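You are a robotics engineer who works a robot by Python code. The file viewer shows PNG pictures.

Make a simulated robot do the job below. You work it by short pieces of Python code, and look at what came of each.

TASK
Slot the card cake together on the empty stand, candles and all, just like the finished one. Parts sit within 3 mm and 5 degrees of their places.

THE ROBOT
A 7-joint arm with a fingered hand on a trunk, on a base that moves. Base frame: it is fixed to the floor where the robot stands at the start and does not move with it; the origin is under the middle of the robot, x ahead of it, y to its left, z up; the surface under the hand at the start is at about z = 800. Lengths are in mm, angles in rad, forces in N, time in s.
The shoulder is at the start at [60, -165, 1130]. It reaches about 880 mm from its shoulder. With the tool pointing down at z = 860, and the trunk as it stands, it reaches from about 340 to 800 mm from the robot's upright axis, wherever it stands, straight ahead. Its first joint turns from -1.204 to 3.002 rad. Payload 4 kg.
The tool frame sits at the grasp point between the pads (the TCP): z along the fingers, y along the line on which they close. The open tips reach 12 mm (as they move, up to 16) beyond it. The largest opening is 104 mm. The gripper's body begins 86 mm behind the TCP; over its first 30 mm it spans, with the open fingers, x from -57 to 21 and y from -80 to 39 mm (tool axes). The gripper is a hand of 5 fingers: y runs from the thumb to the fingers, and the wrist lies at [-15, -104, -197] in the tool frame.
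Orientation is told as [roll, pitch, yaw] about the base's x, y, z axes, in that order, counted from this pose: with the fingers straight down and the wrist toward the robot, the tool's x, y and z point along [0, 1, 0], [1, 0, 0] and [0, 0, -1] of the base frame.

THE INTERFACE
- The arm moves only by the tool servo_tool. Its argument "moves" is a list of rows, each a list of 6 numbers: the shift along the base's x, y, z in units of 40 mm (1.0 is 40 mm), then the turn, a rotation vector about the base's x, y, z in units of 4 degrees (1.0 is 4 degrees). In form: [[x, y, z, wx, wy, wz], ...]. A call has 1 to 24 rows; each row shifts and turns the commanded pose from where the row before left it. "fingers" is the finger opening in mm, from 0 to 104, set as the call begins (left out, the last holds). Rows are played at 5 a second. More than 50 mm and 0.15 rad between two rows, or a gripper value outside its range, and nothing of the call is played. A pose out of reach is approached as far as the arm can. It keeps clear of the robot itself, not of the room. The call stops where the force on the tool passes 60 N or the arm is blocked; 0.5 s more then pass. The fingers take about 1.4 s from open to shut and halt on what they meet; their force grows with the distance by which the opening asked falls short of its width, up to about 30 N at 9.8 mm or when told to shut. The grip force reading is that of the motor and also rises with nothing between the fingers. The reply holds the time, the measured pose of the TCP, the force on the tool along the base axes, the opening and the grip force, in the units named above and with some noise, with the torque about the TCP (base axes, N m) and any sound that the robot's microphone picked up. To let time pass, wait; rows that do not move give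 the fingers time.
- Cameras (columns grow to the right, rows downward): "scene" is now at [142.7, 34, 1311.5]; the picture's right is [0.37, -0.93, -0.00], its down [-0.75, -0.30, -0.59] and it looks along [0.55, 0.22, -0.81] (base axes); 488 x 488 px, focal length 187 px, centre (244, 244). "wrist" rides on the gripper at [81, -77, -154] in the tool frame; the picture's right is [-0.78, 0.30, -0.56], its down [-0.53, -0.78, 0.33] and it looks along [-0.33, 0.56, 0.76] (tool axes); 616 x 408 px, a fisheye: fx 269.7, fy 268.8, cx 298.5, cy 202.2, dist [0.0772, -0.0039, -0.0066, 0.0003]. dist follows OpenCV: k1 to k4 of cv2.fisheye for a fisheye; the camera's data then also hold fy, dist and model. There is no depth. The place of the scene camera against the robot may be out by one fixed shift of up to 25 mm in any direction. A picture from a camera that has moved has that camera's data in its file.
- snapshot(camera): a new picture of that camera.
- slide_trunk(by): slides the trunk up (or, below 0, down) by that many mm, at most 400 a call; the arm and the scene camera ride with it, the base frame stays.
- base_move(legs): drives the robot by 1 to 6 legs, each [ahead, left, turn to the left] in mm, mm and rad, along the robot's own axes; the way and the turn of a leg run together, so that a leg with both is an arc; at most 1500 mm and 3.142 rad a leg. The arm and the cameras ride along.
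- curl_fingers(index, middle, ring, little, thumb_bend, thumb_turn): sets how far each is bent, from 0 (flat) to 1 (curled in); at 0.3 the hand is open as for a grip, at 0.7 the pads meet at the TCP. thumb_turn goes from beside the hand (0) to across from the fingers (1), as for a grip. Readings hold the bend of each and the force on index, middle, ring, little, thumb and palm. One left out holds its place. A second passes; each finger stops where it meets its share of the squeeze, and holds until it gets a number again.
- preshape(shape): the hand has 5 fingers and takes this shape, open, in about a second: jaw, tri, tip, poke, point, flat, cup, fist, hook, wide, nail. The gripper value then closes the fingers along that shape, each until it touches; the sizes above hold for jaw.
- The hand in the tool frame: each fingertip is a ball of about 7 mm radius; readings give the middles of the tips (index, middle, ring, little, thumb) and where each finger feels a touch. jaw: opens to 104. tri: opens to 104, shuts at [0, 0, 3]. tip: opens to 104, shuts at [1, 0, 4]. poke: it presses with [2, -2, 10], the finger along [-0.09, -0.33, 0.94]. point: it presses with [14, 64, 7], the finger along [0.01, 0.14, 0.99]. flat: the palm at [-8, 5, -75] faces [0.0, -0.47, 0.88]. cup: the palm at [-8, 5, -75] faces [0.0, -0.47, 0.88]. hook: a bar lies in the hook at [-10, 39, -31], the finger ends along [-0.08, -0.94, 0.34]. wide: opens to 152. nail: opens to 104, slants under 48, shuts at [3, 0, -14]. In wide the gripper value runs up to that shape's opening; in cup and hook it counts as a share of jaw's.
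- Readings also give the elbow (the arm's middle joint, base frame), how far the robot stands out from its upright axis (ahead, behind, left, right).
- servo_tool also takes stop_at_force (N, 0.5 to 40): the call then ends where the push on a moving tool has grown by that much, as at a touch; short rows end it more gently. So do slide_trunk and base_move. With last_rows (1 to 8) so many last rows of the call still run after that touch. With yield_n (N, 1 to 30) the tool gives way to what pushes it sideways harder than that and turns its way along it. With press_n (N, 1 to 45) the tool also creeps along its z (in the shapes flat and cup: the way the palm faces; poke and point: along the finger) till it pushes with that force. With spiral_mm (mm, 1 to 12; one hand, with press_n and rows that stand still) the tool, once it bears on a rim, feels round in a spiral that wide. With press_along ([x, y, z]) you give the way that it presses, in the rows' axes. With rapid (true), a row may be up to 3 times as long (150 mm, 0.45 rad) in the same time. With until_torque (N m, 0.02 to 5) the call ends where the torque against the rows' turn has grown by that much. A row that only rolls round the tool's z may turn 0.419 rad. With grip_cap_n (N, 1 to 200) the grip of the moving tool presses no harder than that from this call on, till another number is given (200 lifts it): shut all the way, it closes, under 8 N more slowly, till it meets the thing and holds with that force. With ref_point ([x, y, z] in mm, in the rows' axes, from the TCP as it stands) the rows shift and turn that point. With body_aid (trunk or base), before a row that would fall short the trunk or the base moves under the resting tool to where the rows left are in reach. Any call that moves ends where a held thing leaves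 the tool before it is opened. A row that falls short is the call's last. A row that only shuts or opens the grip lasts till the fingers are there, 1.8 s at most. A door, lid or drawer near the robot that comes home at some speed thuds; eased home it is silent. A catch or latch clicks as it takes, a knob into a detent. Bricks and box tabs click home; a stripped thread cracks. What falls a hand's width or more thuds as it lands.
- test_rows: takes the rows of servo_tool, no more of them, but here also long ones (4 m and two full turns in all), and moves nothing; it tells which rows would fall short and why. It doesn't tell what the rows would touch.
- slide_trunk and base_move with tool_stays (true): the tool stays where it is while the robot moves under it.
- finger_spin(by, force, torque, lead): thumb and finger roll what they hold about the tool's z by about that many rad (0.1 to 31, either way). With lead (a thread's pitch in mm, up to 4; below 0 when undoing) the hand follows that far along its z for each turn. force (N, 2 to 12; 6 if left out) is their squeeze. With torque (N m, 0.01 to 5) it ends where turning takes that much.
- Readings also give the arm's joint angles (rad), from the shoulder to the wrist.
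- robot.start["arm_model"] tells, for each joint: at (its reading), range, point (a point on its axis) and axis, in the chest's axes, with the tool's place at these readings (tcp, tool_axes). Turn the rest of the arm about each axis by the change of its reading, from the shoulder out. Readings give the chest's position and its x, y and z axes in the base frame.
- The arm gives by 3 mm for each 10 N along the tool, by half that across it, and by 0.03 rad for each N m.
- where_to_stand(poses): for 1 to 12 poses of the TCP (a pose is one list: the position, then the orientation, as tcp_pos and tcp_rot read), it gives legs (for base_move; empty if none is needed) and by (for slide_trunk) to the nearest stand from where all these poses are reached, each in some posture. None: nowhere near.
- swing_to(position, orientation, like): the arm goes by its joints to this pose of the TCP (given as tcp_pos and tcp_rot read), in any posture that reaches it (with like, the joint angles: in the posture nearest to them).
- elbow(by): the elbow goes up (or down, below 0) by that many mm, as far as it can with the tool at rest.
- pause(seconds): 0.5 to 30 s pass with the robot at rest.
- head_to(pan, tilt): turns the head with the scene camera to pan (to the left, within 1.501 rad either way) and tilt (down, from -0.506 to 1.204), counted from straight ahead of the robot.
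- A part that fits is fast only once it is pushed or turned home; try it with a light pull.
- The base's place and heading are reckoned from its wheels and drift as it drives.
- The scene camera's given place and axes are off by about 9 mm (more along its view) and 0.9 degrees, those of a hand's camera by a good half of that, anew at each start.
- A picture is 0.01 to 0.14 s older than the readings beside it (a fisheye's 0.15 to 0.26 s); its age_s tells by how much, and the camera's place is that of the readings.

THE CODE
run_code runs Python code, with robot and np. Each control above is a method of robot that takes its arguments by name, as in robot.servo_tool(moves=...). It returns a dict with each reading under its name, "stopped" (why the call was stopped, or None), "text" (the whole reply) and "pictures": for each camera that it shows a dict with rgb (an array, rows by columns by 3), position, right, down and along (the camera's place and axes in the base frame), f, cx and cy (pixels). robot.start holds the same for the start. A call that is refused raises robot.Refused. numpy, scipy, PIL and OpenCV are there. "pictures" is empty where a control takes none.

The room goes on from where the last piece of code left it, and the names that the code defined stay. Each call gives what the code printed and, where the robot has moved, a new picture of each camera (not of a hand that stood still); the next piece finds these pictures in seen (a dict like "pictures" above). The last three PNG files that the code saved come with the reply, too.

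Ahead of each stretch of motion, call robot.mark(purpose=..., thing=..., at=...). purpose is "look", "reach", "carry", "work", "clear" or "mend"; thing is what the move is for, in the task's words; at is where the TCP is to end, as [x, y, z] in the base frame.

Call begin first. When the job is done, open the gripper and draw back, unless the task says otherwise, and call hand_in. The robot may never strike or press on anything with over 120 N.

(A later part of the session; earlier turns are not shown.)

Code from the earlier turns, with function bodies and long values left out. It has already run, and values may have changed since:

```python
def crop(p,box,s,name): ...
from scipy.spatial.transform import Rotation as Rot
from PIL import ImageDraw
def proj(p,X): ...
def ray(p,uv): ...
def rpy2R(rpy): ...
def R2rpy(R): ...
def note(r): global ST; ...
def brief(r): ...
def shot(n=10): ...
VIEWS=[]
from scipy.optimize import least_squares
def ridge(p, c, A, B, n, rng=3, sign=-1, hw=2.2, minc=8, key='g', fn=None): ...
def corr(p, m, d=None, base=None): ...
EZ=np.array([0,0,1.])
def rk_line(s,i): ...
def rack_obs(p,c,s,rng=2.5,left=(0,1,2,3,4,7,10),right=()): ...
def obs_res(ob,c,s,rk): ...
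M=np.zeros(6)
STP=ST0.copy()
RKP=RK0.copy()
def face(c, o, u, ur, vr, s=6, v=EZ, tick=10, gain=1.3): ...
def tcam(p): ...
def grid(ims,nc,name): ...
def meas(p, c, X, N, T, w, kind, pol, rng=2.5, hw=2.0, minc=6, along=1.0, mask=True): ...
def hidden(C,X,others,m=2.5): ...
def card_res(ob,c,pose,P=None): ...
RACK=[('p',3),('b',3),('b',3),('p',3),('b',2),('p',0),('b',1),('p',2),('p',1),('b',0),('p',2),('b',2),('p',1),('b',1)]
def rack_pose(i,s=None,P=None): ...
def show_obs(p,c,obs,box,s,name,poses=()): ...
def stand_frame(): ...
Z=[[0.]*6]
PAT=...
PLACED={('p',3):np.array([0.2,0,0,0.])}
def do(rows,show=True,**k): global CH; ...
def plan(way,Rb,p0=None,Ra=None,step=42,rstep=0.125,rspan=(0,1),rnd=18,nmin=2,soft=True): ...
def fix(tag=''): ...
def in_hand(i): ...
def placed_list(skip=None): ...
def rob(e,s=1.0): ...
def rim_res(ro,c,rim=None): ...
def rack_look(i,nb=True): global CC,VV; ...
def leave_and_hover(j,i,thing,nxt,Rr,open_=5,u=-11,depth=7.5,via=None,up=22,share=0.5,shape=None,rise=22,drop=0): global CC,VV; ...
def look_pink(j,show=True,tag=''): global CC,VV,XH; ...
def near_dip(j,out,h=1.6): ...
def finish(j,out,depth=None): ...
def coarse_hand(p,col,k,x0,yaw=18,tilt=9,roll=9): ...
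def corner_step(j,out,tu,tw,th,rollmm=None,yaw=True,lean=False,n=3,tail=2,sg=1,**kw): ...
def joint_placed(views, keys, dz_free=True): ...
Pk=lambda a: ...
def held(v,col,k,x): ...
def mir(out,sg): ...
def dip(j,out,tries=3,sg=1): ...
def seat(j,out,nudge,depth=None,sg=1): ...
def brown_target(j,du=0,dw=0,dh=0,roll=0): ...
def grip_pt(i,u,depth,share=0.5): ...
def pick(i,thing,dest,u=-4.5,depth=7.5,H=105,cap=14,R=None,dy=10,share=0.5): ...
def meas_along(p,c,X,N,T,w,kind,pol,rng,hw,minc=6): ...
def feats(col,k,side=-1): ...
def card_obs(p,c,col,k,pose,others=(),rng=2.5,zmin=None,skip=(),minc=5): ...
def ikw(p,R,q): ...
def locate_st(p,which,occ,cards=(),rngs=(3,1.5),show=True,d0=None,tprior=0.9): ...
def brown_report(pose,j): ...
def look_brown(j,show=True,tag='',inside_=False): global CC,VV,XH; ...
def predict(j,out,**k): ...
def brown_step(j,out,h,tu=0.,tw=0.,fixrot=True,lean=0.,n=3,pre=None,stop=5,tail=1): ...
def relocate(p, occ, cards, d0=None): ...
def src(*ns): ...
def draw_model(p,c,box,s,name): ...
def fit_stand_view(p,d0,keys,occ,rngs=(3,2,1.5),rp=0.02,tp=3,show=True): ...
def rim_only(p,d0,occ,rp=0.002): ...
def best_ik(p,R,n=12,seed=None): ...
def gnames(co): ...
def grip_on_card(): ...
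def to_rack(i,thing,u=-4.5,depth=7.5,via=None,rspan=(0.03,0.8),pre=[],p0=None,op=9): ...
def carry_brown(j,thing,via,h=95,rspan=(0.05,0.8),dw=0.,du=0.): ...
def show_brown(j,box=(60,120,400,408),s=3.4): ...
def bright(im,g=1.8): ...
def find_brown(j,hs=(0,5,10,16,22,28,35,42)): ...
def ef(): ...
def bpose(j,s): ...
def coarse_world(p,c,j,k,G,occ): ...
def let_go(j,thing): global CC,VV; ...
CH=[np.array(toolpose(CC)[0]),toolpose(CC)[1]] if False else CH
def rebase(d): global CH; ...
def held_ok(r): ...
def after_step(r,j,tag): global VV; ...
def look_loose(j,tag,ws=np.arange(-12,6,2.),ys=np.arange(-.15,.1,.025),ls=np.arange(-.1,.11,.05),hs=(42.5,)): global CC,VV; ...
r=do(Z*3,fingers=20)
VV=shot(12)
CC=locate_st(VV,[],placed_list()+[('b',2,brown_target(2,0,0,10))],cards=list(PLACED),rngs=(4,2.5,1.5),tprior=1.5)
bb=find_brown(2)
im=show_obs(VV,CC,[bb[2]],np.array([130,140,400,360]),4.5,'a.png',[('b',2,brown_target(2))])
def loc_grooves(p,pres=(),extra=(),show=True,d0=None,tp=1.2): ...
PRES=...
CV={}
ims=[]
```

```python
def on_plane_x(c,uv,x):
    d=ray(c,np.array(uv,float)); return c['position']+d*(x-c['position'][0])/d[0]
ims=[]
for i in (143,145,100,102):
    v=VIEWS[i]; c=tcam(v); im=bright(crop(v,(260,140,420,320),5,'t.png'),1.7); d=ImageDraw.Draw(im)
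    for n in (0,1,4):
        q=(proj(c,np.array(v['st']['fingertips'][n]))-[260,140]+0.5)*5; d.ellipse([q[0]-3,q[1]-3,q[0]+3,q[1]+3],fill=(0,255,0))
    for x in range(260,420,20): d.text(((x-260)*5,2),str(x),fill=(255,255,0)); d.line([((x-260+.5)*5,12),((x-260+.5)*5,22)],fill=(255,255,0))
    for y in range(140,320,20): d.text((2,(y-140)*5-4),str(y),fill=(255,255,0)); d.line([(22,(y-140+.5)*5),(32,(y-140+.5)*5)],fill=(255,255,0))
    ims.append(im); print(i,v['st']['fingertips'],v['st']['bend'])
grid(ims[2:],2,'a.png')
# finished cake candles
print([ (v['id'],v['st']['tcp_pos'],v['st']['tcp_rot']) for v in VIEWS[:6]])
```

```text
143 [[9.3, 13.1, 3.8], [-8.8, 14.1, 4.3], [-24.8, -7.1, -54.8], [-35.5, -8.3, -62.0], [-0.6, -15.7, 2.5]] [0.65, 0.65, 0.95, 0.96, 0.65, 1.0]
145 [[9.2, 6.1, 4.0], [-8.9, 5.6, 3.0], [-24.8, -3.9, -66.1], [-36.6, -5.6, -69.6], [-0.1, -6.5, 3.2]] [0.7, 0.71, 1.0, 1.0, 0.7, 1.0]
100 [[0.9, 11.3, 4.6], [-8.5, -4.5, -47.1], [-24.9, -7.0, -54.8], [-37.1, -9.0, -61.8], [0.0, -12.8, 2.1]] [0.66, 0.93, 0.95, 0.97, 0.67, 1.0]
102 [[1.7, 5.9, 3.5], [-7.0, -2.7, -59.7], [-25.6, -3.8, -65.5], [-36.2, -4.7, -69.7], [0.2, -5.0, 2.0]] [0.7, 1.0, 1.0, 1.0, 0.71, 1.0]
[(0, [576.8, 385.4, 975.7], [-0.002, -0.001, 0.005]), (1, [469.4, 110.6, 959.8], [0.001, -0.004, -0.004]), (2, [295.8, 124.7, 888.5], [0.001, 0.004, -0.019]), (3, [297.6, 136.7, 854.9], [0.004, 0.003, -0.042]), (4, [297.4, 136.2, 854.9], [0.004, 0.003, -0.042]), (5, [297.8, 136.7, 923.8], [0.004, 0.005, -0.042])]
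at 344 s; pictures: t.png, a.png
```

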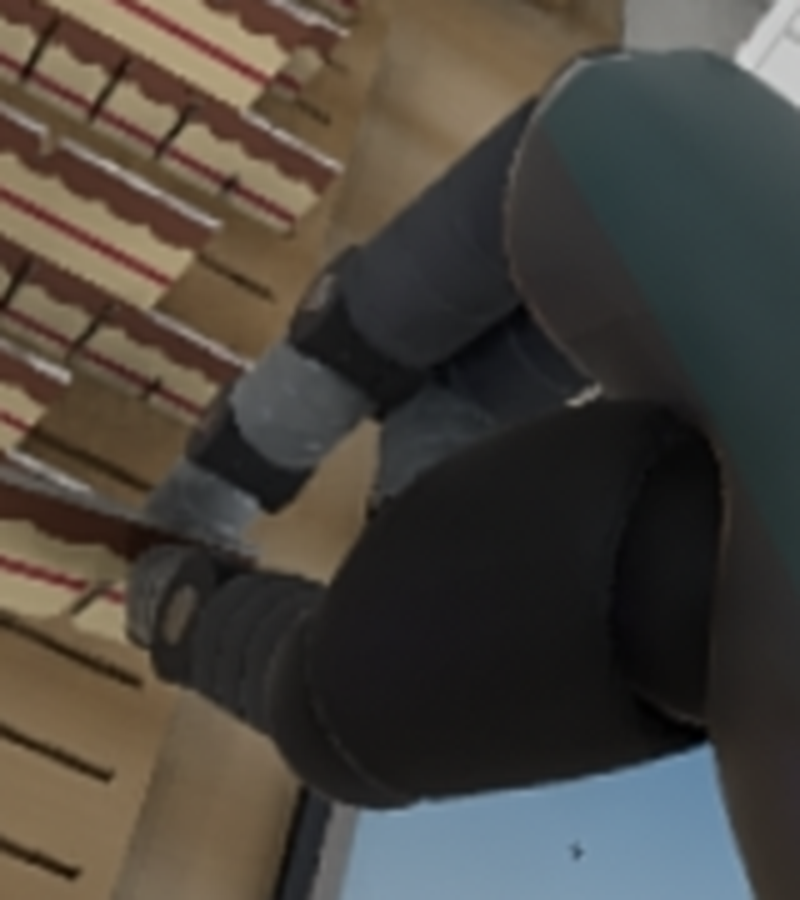

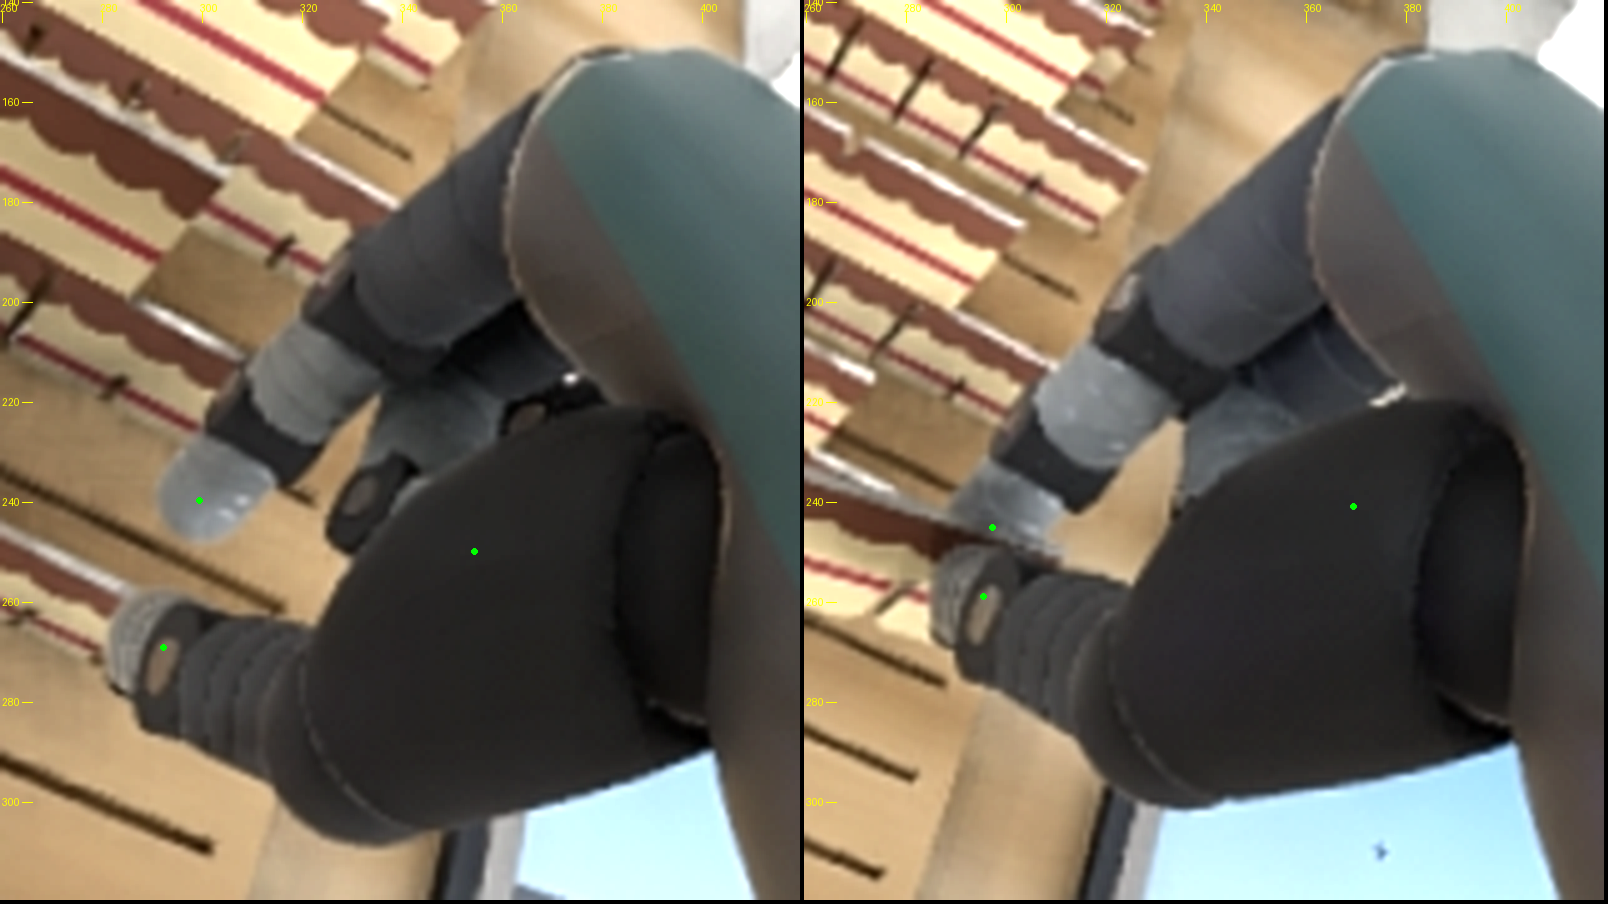

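```python
v=VIEWS[102]; c=tcam(v); ft=np.array(v['st']['fingertips'])
def along(uv,xs=(12,8,4,0,-4,-8,-12)): return np.array([on_plane_x(c,uv,x) for x in xs])
print('index DIP'); A=along((308.5,231)); print(np.c_[A,np.linalg.norm(A-ft[0],axis=1)])
print('index PIP'); print(along((331.5,208)))
print('index prox at the palm edge'); print(along((358,183)))
print('thumb disc'); print(along((295.5,263),(10,8.5,7)))
print('thumb prox centre'); print(along((316,271),(4,0,-4)))
print('thumb bulge'); print(along((345,268),(4,0,-4)))
v=VIEWS[145]; c=tcam(v); ft=np.array(v['st']['fingertips'])
im=bright(crop(v,(260,140,420,320),5,'t.png'),1.7); d=ImageDraw.Draw(im)
for x in range(260,420,20): d.text(((x-260)*5,2),str(x),fill=(255,255,0)); d.line([((x-260+.5)*5,12),((x-260+.5)*5,22)],fill=(255,255,0))
for y in range(140,320,20): d.text((2,(y-140)*5-4),str(y),fill=(255,255,0)); d.line([(22,(y-140+.5)*5),(32,(y-140+.5)*5)],fill=(255,255,0))
im.save('a.png')
for uv in ((294,222),(316,197)): A=along(uv,(20,18,16,14)); print(np.c_[A,np.linalg.norm(A-ft[0]-[8,0,0],axis=1)])
# finished cake candles
vv=VIEWS[102]; ims=[]
for i in (94,102):
    cc=CV[102] if i==102 else corr(VIEWS[i],M)
    ims.append(face(cc,[385-33,391,0],[0,-1,0],(-60,60),(870,970),s=6,tick=10))
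grid(ims,2,'b.png')
```

```text
index DIP
[[ 12.     3.18 -25.26  30.67]
 [  8.     7.83 -17.81  22.3 ]
 [  4.    12.47 -10.35  15.51]
 [  0.    17.12  -2.9   13.02]
 [ -4.    21.76   4.56  16.89]
 [ -8.    26.4   12.01  24.23]
 [-12.    31.05  19.47  32.79]]
index PIP
[[ 12.    13.8  -43.48]
 [  8.    19.06 -37.08]
 [  4.    24.32 -30.68]
 [  0.    29.58 -24.28]
 [ -4.    34.84 -17.88]
 [ -8.    40.1  -11.49]
 [-12.    45.35  -5.09]]
index prox at the palm edge
[[ 12.    23.45 -63.19]
 [  8.    29.27 -57.93]
 [  4.    35.08 -52.67]
 [  0.    40.9  -47.42]
 [ -4.    46.72 -42.16]
 [ -8.    52.54 -36.9 ]
 [-12.    58.35 -31.64]]
thumb disc
[[ 10.   -16.92 -18.73]
 [  8.5  -15.65 -15.87]
 [  7.   -14.38 -13.02]]
thumb prox centre
[[  4.   -21.72 -33.75]
 [  0.   -18.85 -27.51]
 [ -4.   -15.98 -21.27]]
thumb bulge
[[  4.   -23.98 -58.13]
 [  0.   -21.23 -53.16]
 [ -4.   -18.47 -48.18]]
[[ 20.     7.57 -17.91  22.14]
 [ 18.    10.34 -13.45  17.98]
 [ 16.    13.11  -9.    14.81]
 [ 14.    15.88  -4.54  13.37]]
[[ 20.    20.21 -35.67  42.2 ]
 [ 18.    23.39 -31.8   39.76]
 [ 16.    26.57 -27.92  37.94]
 [ 14.    29.76 -24.05  36.83]]
at 344 s; pictures: t.png, a.png, b.png
```

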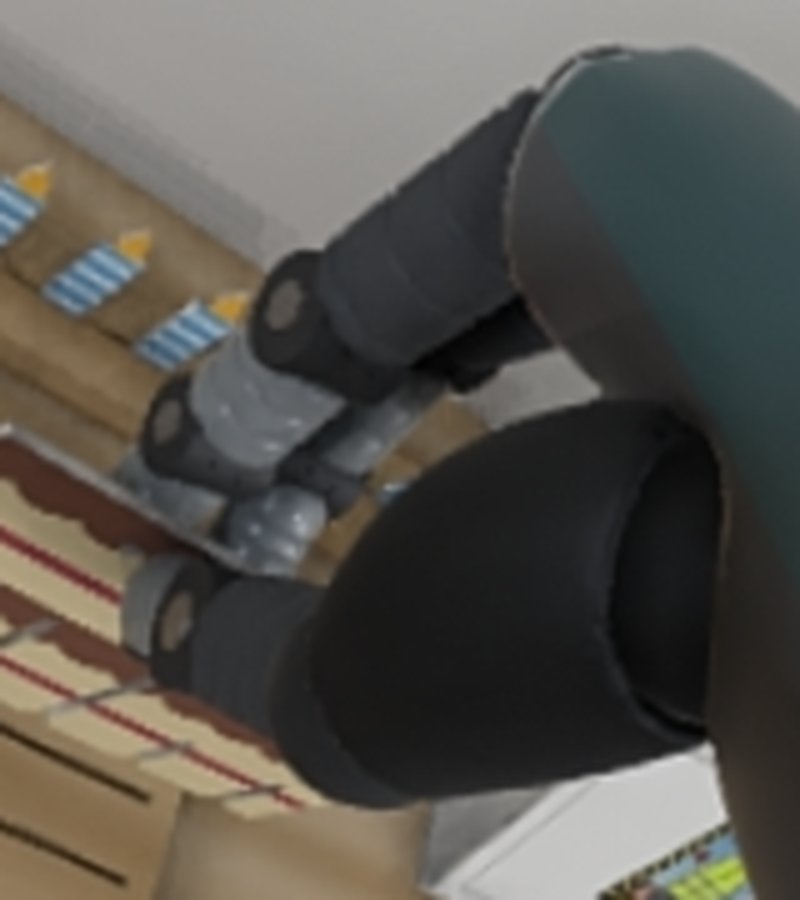

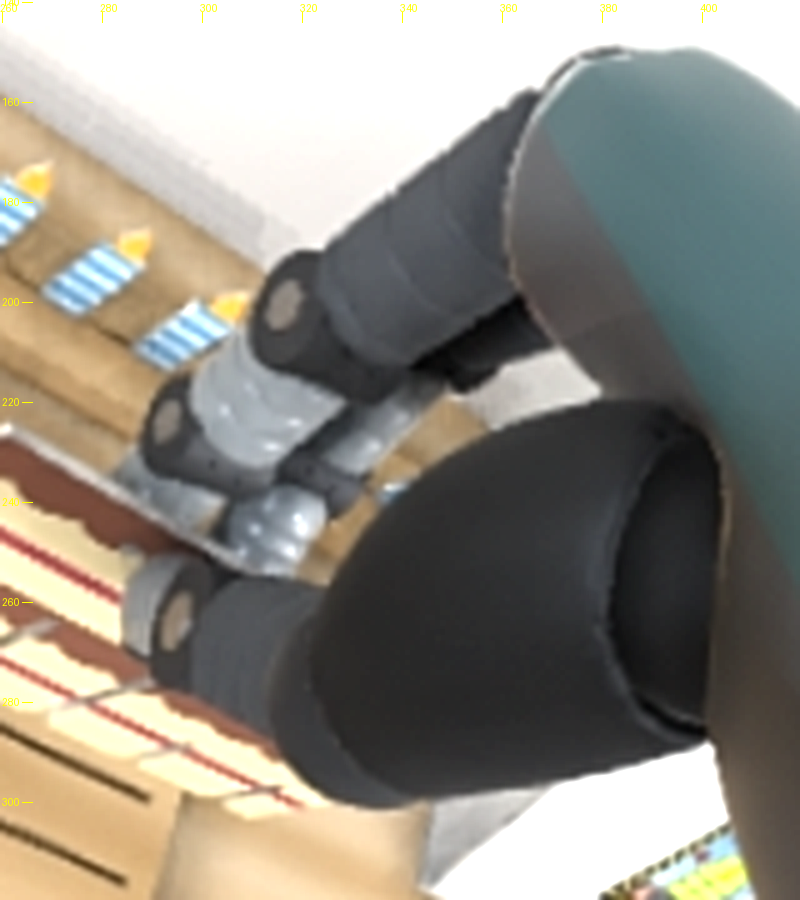

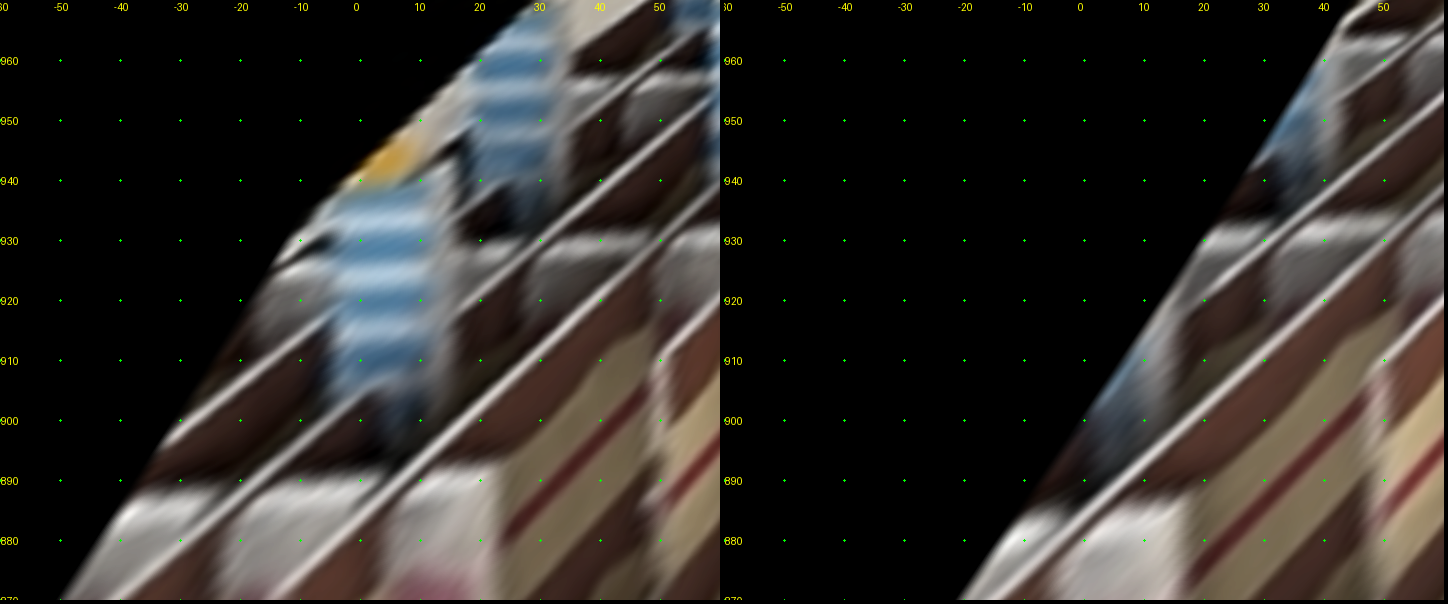

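```python
CP=dict(W=7.3,per=9.3,s0=7.3,Hb=48.7)   # half width, stripe period, first white stripe under the body top, body length
def cfeats(bottom=False,nst=4):
    F=[]
    def add(n,fn,N,T,w,kind,pol,hw=2.,wt=1.): F.append(dict(n=n,fn=fn,N=np.array(N,float),T=np.array(T,float),w=w,kind=kind,pol=pol,hw=hw,wt=wt))
    u=np.array([-4.5,-2.2,0,2.2,4.5])
    for k in range(nst):
        add('w%d'%k,lambda P,k=k:np.stack([u,u*0-1,u*0-P['s0']-k*P['per']],1),(0,0,1),(1,0,0),(1,0,0),'ridge',1,4.6)
        if k<nst-1: add('b%d'%k,lambda P,k=k:np.stack([u,u*0-1,u*0-P['s0']-(k+.5)*P['per']],1),(0,0,1),(1,0,0),(1,0,0),'ridge',-1,4.6)
    v=-np.arange(4,8+(nst-1)*9.3,2.3)
    for sg in (1,-1): add('side%d'%sg,lambda P,sg=sg:np.stack([v*0+sg*P['W'],v*0-1,v],1),(sg,0,0),(0,0,1),(-1,0,1),'edge',-1)
    return F
def cobs(p,c,pose,F,rng=2.5,occ=(),P=None,minc=4):
    t,R=pose; ob=[]; P=CP if P is None else P
    for f in F:
        Q=f['fn'](P); X=t+Q@R.T; n=len(Q)
        uv,nr,ok,off,pk=meas(p,c,X,np.tile(R@f['N'],(n,1)),np.tile(R@f['T'],(n,1)),f['w'],f['kind'],f['pol'],rng=min(rng,1.6) if f['kind']=='ridge' and f['n'][0] in 'wb' else rng,hw=f['hw'],minc=minc,along=0.6)
        if len(occ): ok&=~hidden(c['position'],X,occ,3)
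        if ok.any(): ob.append((f,ok,uv[ok],nr[ok]))
    return ob
def hold_pose(n,H,S):
    # pose of candle n's body top; H: x0,y0,zgroove bottom,yaw ; S: u shift, lean, roll
    ex=np.array([np.cos(H[3]),np.sin(H[3]),0]); ey=np.cross(EZ,ex); R=Rot.from_rotvec(ey*S[1]+ex*S[2]).as_matrix()@np.array([ey,ex,EZ]).T
    return np.array([H[0],H[1],H[2]])+ey*(S[0]-34.3*n)+R[:,2]*CP['Hb'],R
HP=np.array([712,137,855.7-48.7,-0.005]); CS=np.zeros((6,3)); CF=cfeats()
VIS={102:range(6),108:range(5),116:range(5),124:range(3),145:range(2),143:range(2),131:range(2),132:range(2),122:range(3),114:range(5),106:range(6),144:range(3)}
for rng in (2.5,2,1.5):
    data=[]
    for i,ns in VIS.items():
        occ_=[(*RACK[j],rack_pose(j)) for j in PRES[i]]
        for n in ns: data.append((i,n,cobs(VIEWS[i],CV[i],hold_pose(n,HP,CS[n]),CF,rng,occ_)))
    ids_=list(VIS)
    def FF(x):
        H=x[:4]; S=x[4:22].reshape(6,3); P=dict(CP,W=x[22],per=x[23]); D=x[24:].reshape(-1,6)
        cams={i:corr(VIEWS[i],M,CV[i]['d']+D[k]) for k,i in enumerate(ids_)}
        return np.concatenate([rob(card_res(ob,cams[i],hold_pose(n,H,S[n]),P)/0.15,1.3) for i,n,ob in data]+[(S/[1.0,0.02,0.005]).ravel(),(D/([0.001]*3+[0.4]*3)).ravel()])
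    so=least_squares(FF,np.r_[HP,CS.ravel(),CP['W'],CP['per'],np.zeros(6*len(ids_))],x_scale='jac',max_nfev=12)
    HP=so.x[:4].copy(); CS=so.x[4:22].reshape(6,3).copy(); CP['W'],CP['per']=so.x[22:24]
    print(HP,CP,'n',len(so.fun),'mad',np.median(np.abs(so.fun)))
sd=np.sqrt(np.diag(np.linalg.inv(so.jac.T@so.jac))); print(sd[:4]); print(CS*[1,1000,1000]); print(sd[4:22].reshape(6,3)*[1,1000,1000])
for n in range(6): print(n,hold_pose(n,HP,CS[n])[0])
ims=[]
for i in (143,131,132,122):
    t,R=hold_pose(0,HP,CS[0]); ims.append(face(CV[i],t-R[:,1],-R[:,0],(-14,14),(-45,20),s=11,v=R[:,2],tick=5))
grid(ims,4,'a.png')
```

```text
[711.13 137.73 807.83  -0.01] {'W': np.float64(7.264766967628405), 'per': np.float64(9.146718041810114), 's0': 7.3, 'Hb': 48.7} n 2496 mad 0.29618625982938973
[711.11 137.75 807.85  -0.01] {'W': np.float64(7.265223468358648), 'per': np.float64(9.149256131840117), 's0': 7.3, 'Hb': 48.7} n 2498 mad 0.3007261565481998
[711.11 137.75 807.85  -0.01] {'W': np.float64(7.265292445384339), 'per': np.float64(9.149311132605193), 's0': 7.3, 'Hb': 48.7} n 2498 mad 0.30069741814341977
[0.51 0.5  0.44 0.  ]
[[ -0.66   3.17   4.48]
 [ -0.46   0.76   4.52]
 [ -0.13  -2.63   6.15]
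 [  0.11  -6.55   6.3 ]
 [  0.52 -11.24   7.83]
 [  0.61 -14.99   2.91]]
[[0.43 3.34 1.62]
 [0.42 3.22 1.85]
 [0.41 3.43 2.44]
 [0.42 3.81 2.93]
 [0.42 4.24 3.11]
 [0.44 5.23 3.72]]
0 [711.26 136.87 856.55]
1 [710.89 102.77 856.55]
2 [710.47  68.73 856.55]
3 [710.03  34.66 856.55]
4 [709.54   0.7  856.55]
5 [709.11 -33.27 856.55]
at 344 s; pictures: a.png
```

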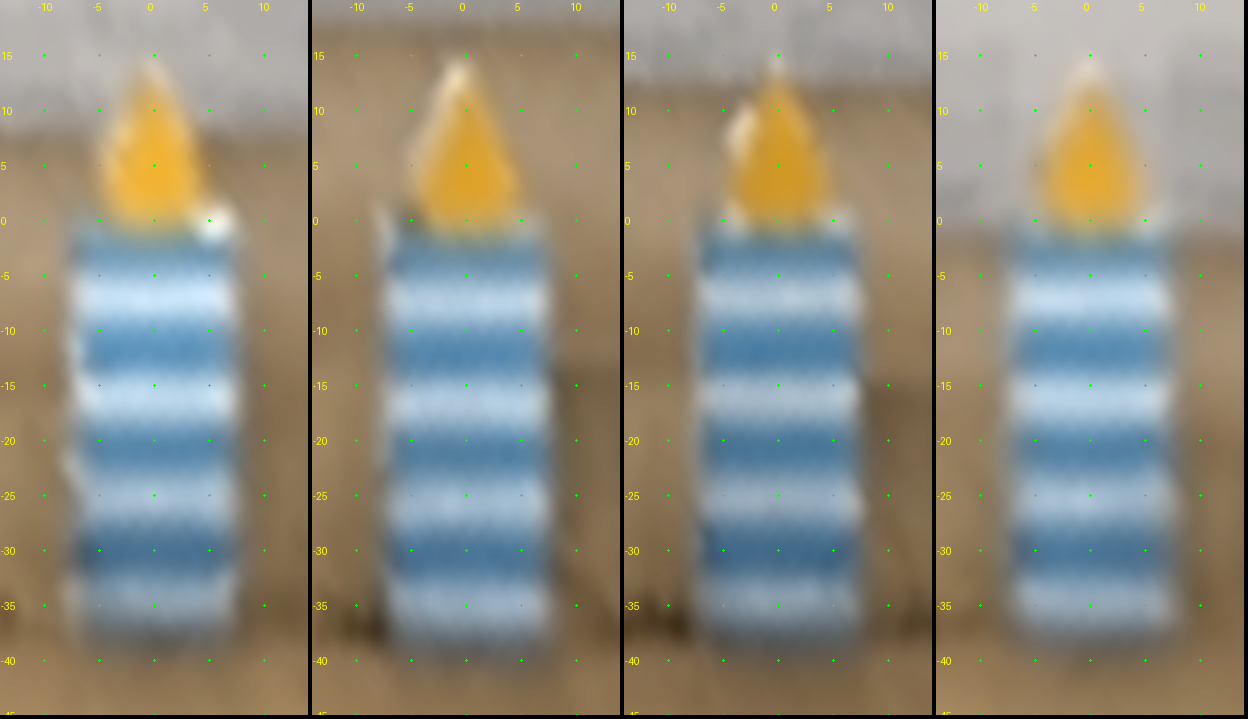

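```python
HP=np.array([711.2,136.85+0.0,856.55-CP['Hb'],-0.0125]); CS=np.zeros((6,3)); CS[:,0]=0.27*np.arange(6)
print([np.round(hold_pose(n,HP,CS[n])[0],1) for n in range(6)])
def Rcan(yaw,roll=-0.35,pitch=-0.08): return Rot.from_rotvec(EZ*yaw).as_matrix()@Rot.from_rotvec([roll,0,0]).as_matrix()@rpy2R([0,pitch,0])
TIP=np.array([0.9,0.3,2.8])
def cgrip(n,v=-5,u=0,R=None):
    t,Rc_=hold_pose(n,HP,CS[n]); R=Rcan(HP[3]) if R is None else R
    return t+Rc_@[u,0,v]-R@TIP,R
NOTCH=[(-11,-1),(11,-1),(-33,0),(33,0),(-11,1),(11,1)]
def notch_pose(m,du=0,dw=0,dh=0):
    # pose with its origin at the notch's middle on the cake top; axes u(+y), w(+x), up
    o,ex,ey=stand_frame(); a,j=NOTCH[m]; return o+ex*(a+dw)+ey*(22*j+du)+EZ*(PAT['H2']+dh),np.array([ey,ex,EZ]).T
def long_rows(seq):
    p,R=CH; out=[]
    for q,Rq in seq: out.append(list(map(float,np.r_[(np.array(q)-p)/40,np.degrees(Rot.from_matrix(Rq@R.T).as_rotvec())/4]))); p,R=np.array(q),Rq
    return out
rebase([-1.6,0.6,-0.8])
for n in (0,3,5):
    g,Rg=cgrip(n); d=notch_pose(n)[0]+[0,0,33]; Rd=Rcan(STP[3]-0.14)
    seq=[(CH[0]+[0,0,25],CH[1]),(g+[0,30,70],Rg),(g,Rg),(g+[0,0,70],Rg),(d+[0,-30,70],Rd),(d,Rd)]
    print(n,g,robot.test_rows(moves=long_rows(seq))['text'].split('\nfingertips')[0])
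ch=np.array(ST['chest position']); CA=np.array(ST['chest axes']).T
for n in (0,5):
    g,Rg=cgrip(n); o=best_ik(g,Rg,n=8,seed=np.array([1.8,1.2,-2.18,1.65,-2,0.6,-2.4]))
    for m,q,e in o[:3]: print(n,'   %.2f'%m,q,e)
o=best_ik(notch_pose(5)[0]+[0,0,33],Rcan(STP[3]-0.14),n=8,seed=np.array([1.7,0.4,-1.8,1.5,-2,1.5,-1.7]))
for m,q,e in o[:3]: print('notch   %.2f'%m,q,e)
```

```text
[array([711.2, 136.8, 856.6]), array([710.8, 102.8, 856.6]), array([710.3,  68.8, 856.6]), array([709.9,  34.8, 856.6]), array([709.5,   0.7, 856.6]), array([709.1, -33.3, 856.6])]
0 [710.68 136.96 854.46] every row is in reach
3 [709.4   34.88 854.46] every row is in reach
5 [708.55 -33.18 854.46] would fall short: row 4 (row 4: joint 7 at its end (1 is at the shoulder); short by 21.0 mm and 0.0 rad; another posture of the arm reaches the last pose; with body_aid the robot looks for a place from which the rows are in reach)
0    0.92 [ 0.82  0.74 -0.69  1.31  0.45 -1.09  0.26] [ 281.06  115.32 1004.79]
0    0.87 [ 0.74  0.65 -0.5   1.31  0.37 -1.14  0.15] [280.39 136.13 979.72]
0    0.61 [ 0.66  0.21  0.16  1.31 -0.04 -1.21 -0.36] [300.28 258.76 921.96]
5    0.85 [ 0.83  0.71 -0.27  0.89  0.58 -0.92 -0.36] [ 284.96  115.64 1009.14]
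5    0.70 [ 0.92  0.3   0.67  0.89 -0.09 -1.03 -0.89] [346.45 222.7  989.56]
5    0.53 [ 1.18  0.13  1.28  0.89 -0.55 -0.93 -1.26] [ 392.07  271.24 1047.4 ]
notch   0.57 [ 1.77  0.22 -2.    1.49 -2.13  1.43 -1.71] [ 412.38  278.35 1228.18]
notch   0.56 [ 1.74  0.22 -1.97  1.49 -2.15  1.45 -1.72] [ 412.97  275.43 1221.3 ]
notch   0.46 [ 1.63  0.26 -1.81  1.49  0.87 -1.55  1.35] [ 414.23  264.6  1186.89]
at 344 s; pictures: scene, wrist
```

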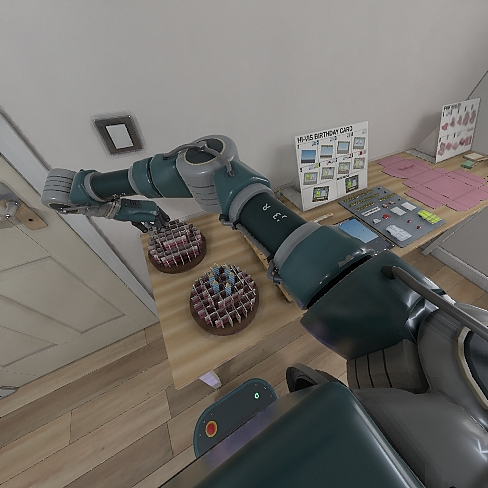

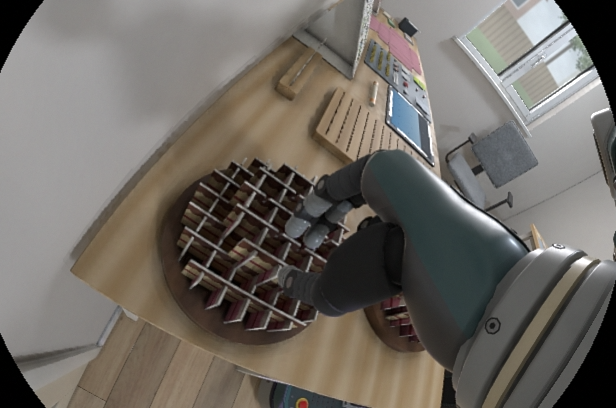

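```python
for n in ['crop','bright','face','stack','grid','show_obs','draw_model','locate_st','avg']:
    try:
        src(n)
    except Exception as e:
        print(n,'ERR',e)
from PIL import Image
ps=[robot.snapshot(camera='scene')['pictures']['scene'] for _ in range(8)]
A=np.mean([q['rgb'].astype(float) for q in ps],0).astype(np.uint8)
Image.fromarray(A).resize((976,976),Image.LANCZOS).save('scene_now.png')
p=shot(8); Image.fromarray(p['rgb']).resize((1232,816),Image.LANCZOS).save('wrist_now.png')
```

```text
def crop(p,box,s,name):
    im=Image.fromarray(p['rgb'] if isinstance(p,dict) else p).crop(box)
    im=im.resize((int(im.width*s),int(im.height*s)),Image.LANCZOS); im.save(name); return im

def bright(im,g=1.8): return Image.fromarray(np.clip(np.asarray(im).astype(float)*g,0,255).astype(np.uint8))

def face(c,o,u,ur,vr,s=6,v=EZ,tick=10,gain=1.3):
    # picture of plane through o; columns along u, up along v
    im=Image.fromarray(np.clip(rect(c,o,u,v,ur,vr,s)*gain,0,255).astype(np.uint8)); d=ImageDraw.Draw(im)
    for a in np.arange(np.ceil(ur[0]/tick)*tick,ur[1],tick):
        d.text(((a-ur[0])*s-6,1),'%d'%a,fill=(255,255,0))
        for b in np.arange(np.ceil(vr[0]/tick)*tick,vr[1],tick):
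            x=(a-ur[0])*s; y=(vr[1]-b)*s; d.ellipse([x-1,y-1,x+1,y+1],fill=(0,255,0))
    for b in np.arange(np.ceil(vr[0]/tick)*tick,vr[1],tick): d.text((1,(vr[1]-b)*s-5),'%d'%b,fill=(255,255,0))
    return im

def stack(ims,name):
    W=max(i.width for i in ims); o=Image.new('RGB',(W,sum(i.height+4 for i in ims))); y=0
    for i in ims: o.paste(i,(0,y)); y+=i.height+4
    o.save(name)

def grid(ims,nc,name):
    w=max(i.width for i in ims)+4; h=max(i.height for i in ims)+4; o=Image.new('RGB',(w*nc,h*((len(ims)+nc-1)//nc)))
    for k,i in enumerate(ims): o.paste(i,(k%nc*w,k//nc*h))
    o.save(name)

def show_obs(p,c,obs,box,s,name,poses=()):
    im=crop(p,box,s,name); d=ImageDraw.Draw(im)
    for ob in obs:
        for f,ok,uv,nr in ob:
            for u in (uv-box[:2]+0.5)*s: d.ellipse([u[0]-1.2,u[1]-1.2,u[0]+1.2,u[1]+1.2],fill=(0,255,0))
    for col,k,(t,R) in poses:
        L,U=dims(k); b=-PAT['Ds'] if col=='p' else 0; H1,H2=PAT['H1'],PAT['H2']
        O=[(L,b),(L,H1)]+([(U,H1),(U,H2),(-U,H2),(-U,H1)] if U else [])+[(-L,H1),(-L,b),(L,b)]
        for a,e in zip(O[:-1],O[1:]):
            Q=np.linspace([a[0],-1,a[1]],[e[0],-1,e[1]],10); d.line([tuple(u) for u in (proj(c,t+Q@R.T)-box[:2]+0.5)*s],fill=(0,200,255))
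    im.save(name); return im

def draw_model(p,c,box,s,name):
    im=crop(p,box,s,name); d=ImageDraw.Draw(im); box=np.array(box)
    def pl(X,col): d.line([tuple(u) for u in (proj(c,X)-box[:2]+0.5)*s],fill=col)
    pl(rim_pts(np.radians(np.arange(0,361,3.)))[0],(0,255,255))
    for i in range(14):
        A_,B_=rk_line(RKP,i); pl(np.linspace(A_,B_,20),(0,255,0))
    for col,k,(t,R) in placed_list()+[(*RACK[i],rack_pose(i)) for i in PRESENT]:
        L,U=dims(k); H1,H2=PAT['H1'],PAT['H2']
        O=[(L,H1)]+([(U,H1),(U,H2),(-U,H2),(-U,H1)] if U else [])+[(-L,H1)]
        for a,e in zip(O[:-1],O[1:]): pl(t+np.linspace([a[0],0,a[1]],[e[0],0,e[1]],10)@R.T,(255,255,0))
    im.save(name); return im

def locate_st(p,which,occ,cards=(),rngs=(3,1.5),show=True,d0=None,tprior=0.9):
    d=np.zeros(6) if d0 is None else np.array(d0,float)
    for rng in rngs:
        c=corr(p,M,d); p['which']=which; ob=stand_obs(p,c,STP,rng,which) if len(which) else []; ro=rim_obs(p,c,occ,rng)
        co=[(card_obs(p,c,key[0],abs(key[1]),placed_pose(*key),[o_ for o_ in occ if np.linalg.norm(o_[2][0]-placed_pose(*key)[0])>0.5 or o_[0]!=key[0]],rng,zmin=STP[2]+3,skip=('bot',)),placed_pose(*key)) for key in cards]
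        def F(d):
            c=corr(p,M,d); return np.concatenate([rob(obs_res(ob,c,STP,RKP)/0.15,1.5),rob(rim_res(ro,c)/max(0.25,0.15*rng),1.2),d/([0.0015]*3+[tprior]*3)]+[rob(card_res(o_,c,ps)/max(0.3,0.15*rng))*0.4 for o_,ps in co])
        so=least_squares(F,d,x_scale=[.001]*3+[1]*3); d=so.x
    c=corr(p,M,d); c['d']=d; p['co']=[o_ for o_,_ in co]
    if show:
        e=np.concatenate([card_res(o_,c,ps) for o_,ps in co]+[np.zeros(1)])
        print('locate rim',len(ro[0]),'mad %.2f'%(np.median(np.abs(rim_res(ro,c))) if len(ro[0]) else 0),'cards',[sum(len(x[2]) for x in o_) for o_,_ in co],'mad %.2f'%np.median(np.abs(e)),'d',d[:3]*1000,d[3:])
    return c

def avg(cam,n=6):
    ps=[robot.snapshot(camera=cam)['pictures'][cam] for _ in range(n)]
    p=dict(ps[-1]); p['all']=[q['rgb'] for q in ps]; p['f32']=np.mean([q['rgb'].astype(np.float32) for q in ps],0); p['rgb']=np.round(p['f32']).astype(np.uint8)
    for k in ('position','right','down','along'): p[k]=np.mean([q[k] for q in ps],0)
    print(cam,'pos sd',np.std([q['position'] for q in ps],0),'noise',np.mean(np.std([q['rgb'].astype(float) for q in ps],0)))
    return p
at 344 s; pictures: scene_now.png, wrist_now.png
```

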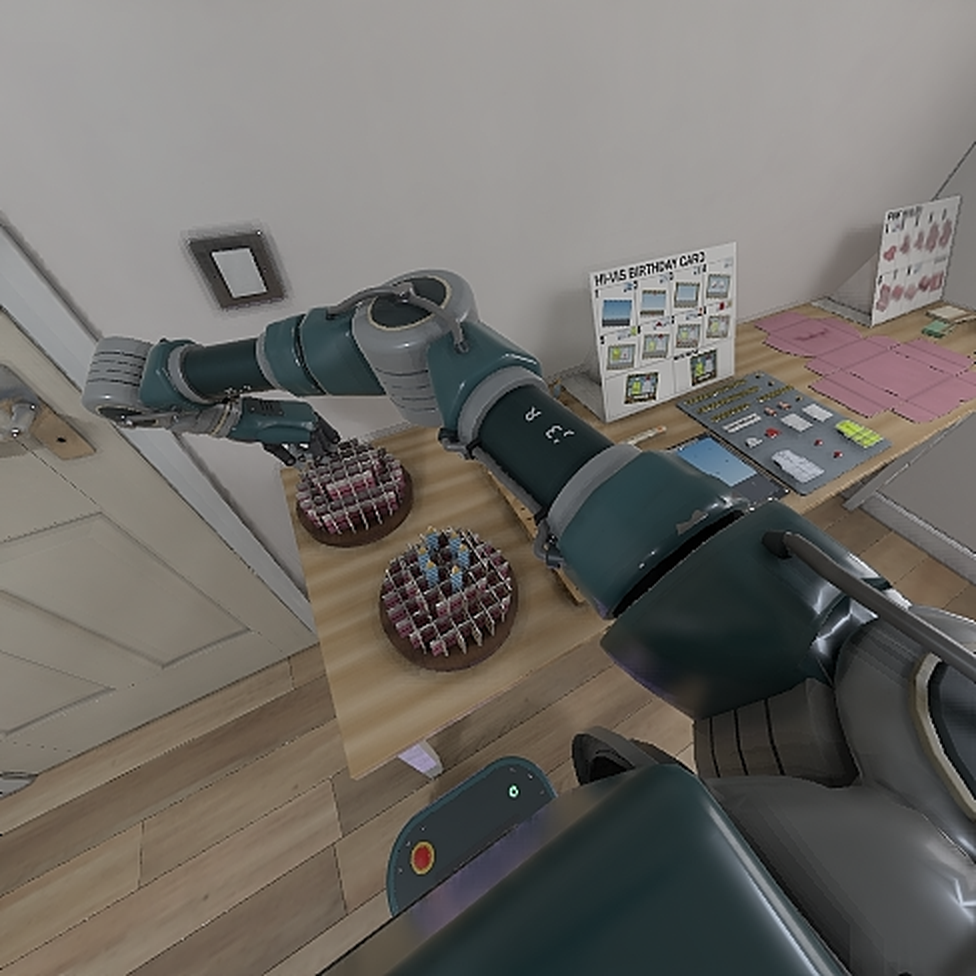

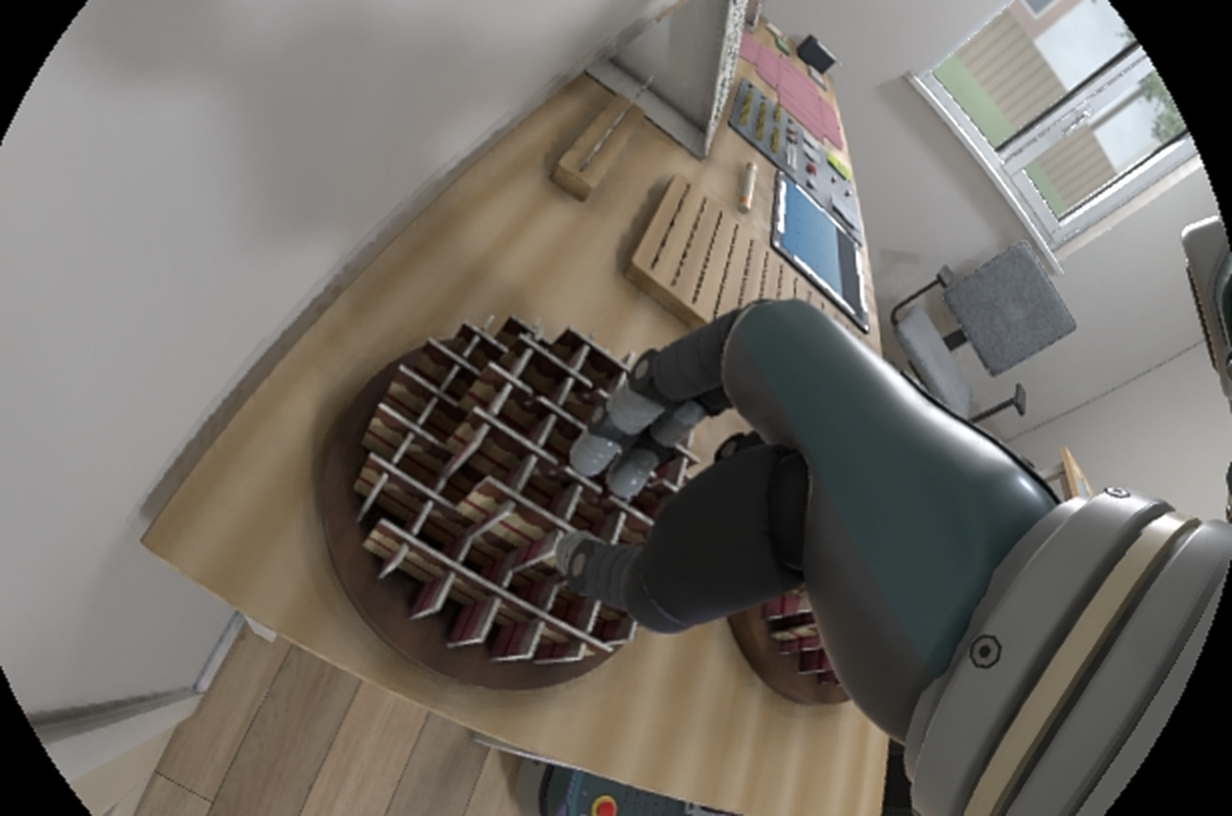

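```python
p=shot(14); p['open']=True
occ=placed_list()
c=locate_st(p,[],occ,cards=list(PLACED),rngs=(4,2.5,1.5),tprior=1.5)
box=(170,150,370,340); s=5
im=crop(p,box,s,'a.png'); im=bright(im,1.3); d=ImageDraw.Draw(im)
for m in range(6):
    t,R=notch_pose(m); u=(proj(c,t[None])[0]-box[:2]+0.5)*s; d.ellipse([u[0]-12,u[1]-12,u[0]+12,u[1]+12],outline=(0,255,0)); d.text((u[0]+13,u[1]),str(m),fill=(255,255,0)); print(m,t)
im.save('a.png')
for n in range(6):
    P_,R_=cgrip(n); print(n,P_,R2rpy(R_))
print(PAT)
```

```text
locate rim 4 mad 0.14 cards [22, 0, 35, 68, 50, 6, 0, 14, 101, 51, 98, 116, 157, 156] mad 0.10 d [0.52 0.98 3.  ] [-0.64  1.11 -0.61]
0 [629.4  436.41 904.85]
1 [651.39 435.66 904.85]
2 [608.17 459.15 904.85]
3 [674.13 456.89 904.85]
4 [630.91 480.38 904.85]
5 [652.9  479.63 904.85]
0 [710.68 136.96 854.46] [-0.35 -0.08  0.01]
1 [710.25 102.93 854.46] [-0.35 -0.08  0.01]
2 [709.83  68.91 854.46] [-0.35 -0.08  0.01]
3 [709.4   34.88 854.46] [-0.35 -0.08  0.01]
4 [708.98   0.85 854.46] [-0.35 -0.08  0.01]
5 [708.55 -33.18 854.46] [-0.35 -0.08  0.01]
{'H1': 45.02016007524711, 'H2': 85.01101863049844, 'hs1': 18.22752842354549, 'hs2': 60.199726587489074, 'hc1': 33.10271411296562, 'hc2': 73.04370283624023, 'Ds': 9.537690878691768, 'Dr': 11.707427713729357, 'a1': -1.1152513537265818, 'a2': 0.3064420096894828}
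at 344 s; pictures: a.png
```

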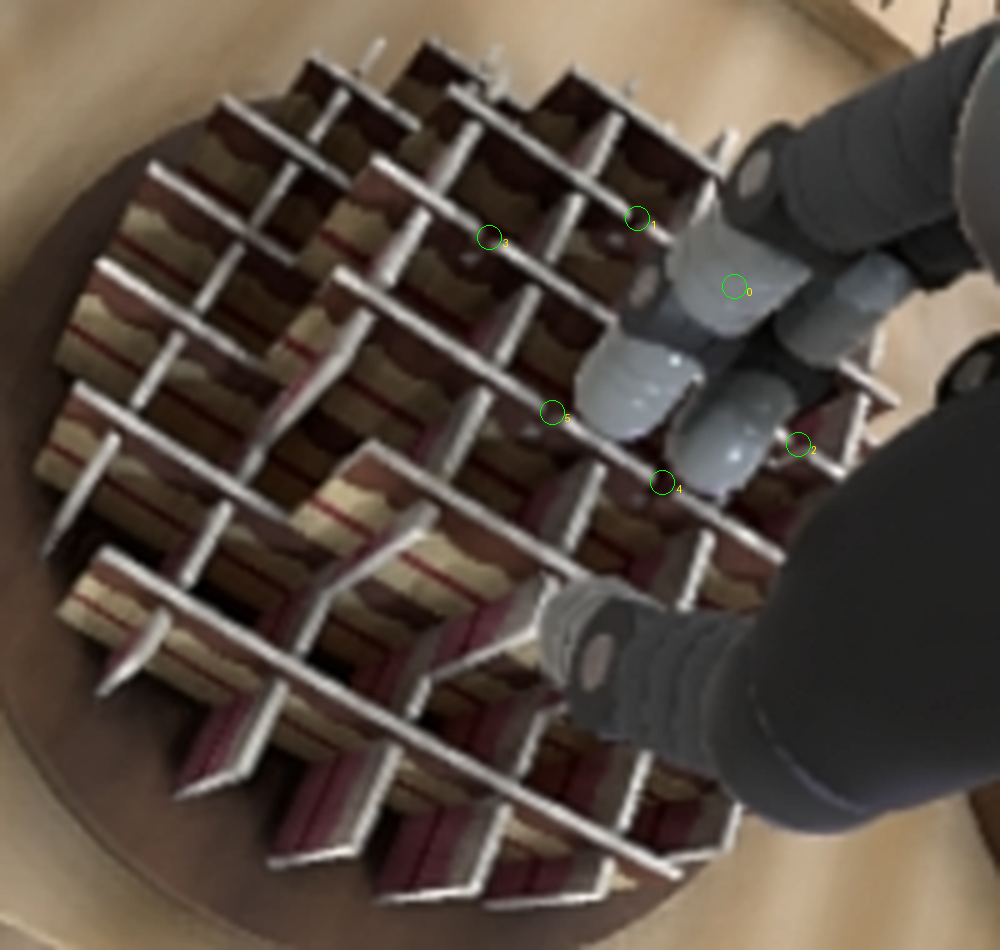

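```python
def cplace(m,v=-5,R=None,dh=0):
    t,Rn=notch_pose(m); R=Rcan(STP[3]) if R is None else R
    return t+EZ*(35.5+v+dh)-R@TIP,R
for n in range(6):
    P_,R_=cgrip(n); Q_,Rq=cplace(n)
    seq=[(CH[0]+[0,0,30],CH[1]),(P_+[0,0,25],R_),(P_,R_),(P_+[0,0,25],R_),(P_+[0,60,130],R_),(Q_+[0,0,60],Rq),(Q_,Rq),(Q_+[0,0,40],Rq)]
    r=robot.test_rows(moves=long_rows(seq)); print(n,r['text'][:600]); print()
```

```text
0 every row is in reach
fingertips at the last pose, as now bent (base frame): [[647.0, 442.0, 973.0], [647.0, 426.0, 979.0], [618.0, 432.0, 1038.0], [616.0, 424.0, 1048.0], [612.0, 435.0, 974.0]]

1 every row is in reach
fingertips at the last pose, as now bent (base frame): [[669.0, 441.0, 973.0], [669.0, 426.0, 979.0], [640.0, 431.0, 1038.0], [638.0, 423.0, 1048.0], [634.0, 434.0, 974.0]]

2 every row is in reach
fingertips at the last pose, as now bent (base frame): [[626.0, 465.0, 973.0], [625.0, 449.0, 979.0], [597.0, 455.0, 1038.0], [595.0, 446.0, 1048.0], [591.0, 458.0, 974.0]]

3 every row is in reach
fingertips at the last pose, as now bent (base frame): [[692.0, 463.0, 973.0], [691.0, 447.0, 979.0], [663.0, 452.0, 1038.0], [661.0, 444.0, 1048.0], [657.0, 456.0, 974.0]]

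4 every row is in reach
fingertips at the last pose, as now bent (base frame): [[649.0, 486.0, 973.0], [648.0, 470.0, 979.0], [619.0, 476.0, 1038.0], [618.0, 468.0, 1048.0], [613.0, 479.0, 974.0]]

5 every row is in reach
fingertips at the last pose, as now bent (base frame): [[671.0, 485.0, 973.0], [670.0, 470.0, 979.0], [641.0, 475.0, 1038.0], [640.0, 467.0, 1048.0], [635.0, 478.0, 974.0]]
at 344 s; pictures: scene, wrist
```

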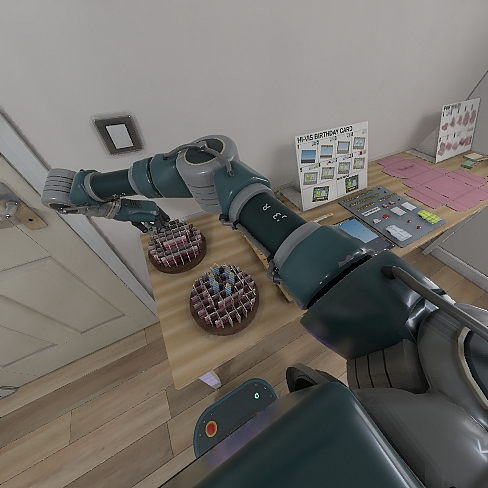

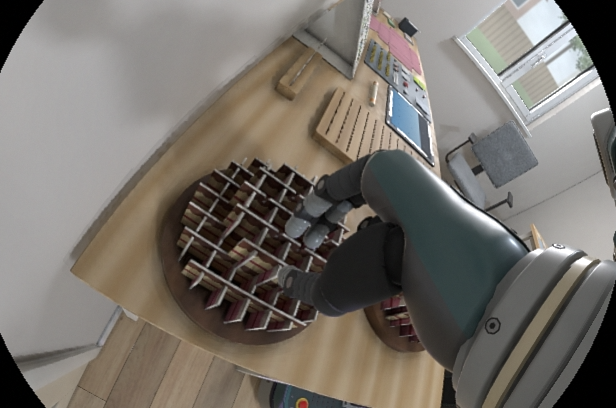

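```python
P_,R_=cgrip(0)
robot.mark(purpose='reach',thing='first candle',at=[float(x) for x in P_])
H0=P_+[-14,10,55]
rows=plan([CH[0]+[0,-15,35],[670,330,965],H0+[0,30,25],H0],R_,rspan=(0.06,0.92))
print(len(rows)); print(robot.test_rows(moves=rows)['text'][:200])
r=do(rows)
r=note(robot.preshape(shape='tip')); brief(r); print(r['fingertips'],r['joint angles'])
p=shot(12); p['open']=True
Image.fromarray(p['rgb']).resize((1232,816),Image.LANCZOS).save('a.png')
```

```text
18
every row is in reach
fingertips at the last pose, as now bent (base frame): [[715.0, 153.0, 904.0], [715.0, 137.0, 910.0], [686.0, 142.0, 969.0], [684.0, 134.0, 978.0], [680.0, 145.0, 905.0]]
t 348.0 stop None p [695.9, 147.1, 909.5] rot [-0.345, -0.072, 0.021] F [0.3, 0.8, -0.4] T [-0.02, 0.0, -0.01] w 20.2 g 0.1 ff [0.0, 0.0, 0.0, 0.0, 0.0, 0.0]
t 348.9 stop None p [695.9, 147.4, 909.2] rot [-0.347, -0.072, 0.021] F [1.4, 0.3, 0.0] T [0.03, 0.0, 0.03] w 98.7 g 0.0 ff [0.1, 0.0, 0.0, 0.1, 0.0, 0.1]
[[0.7, 55.7, 2.8], [-8.1, -2.7, -46.7], [-25.5, -6.8, -55.0], [-36.2, -8.1, -62.3], [0.6, -59.6, 1.7]] [1.761, 0.899, -2.126, 1.463, -2.246, 0.808, -2.286]
at 349 s; pictures: scene, wrist, a.png
```

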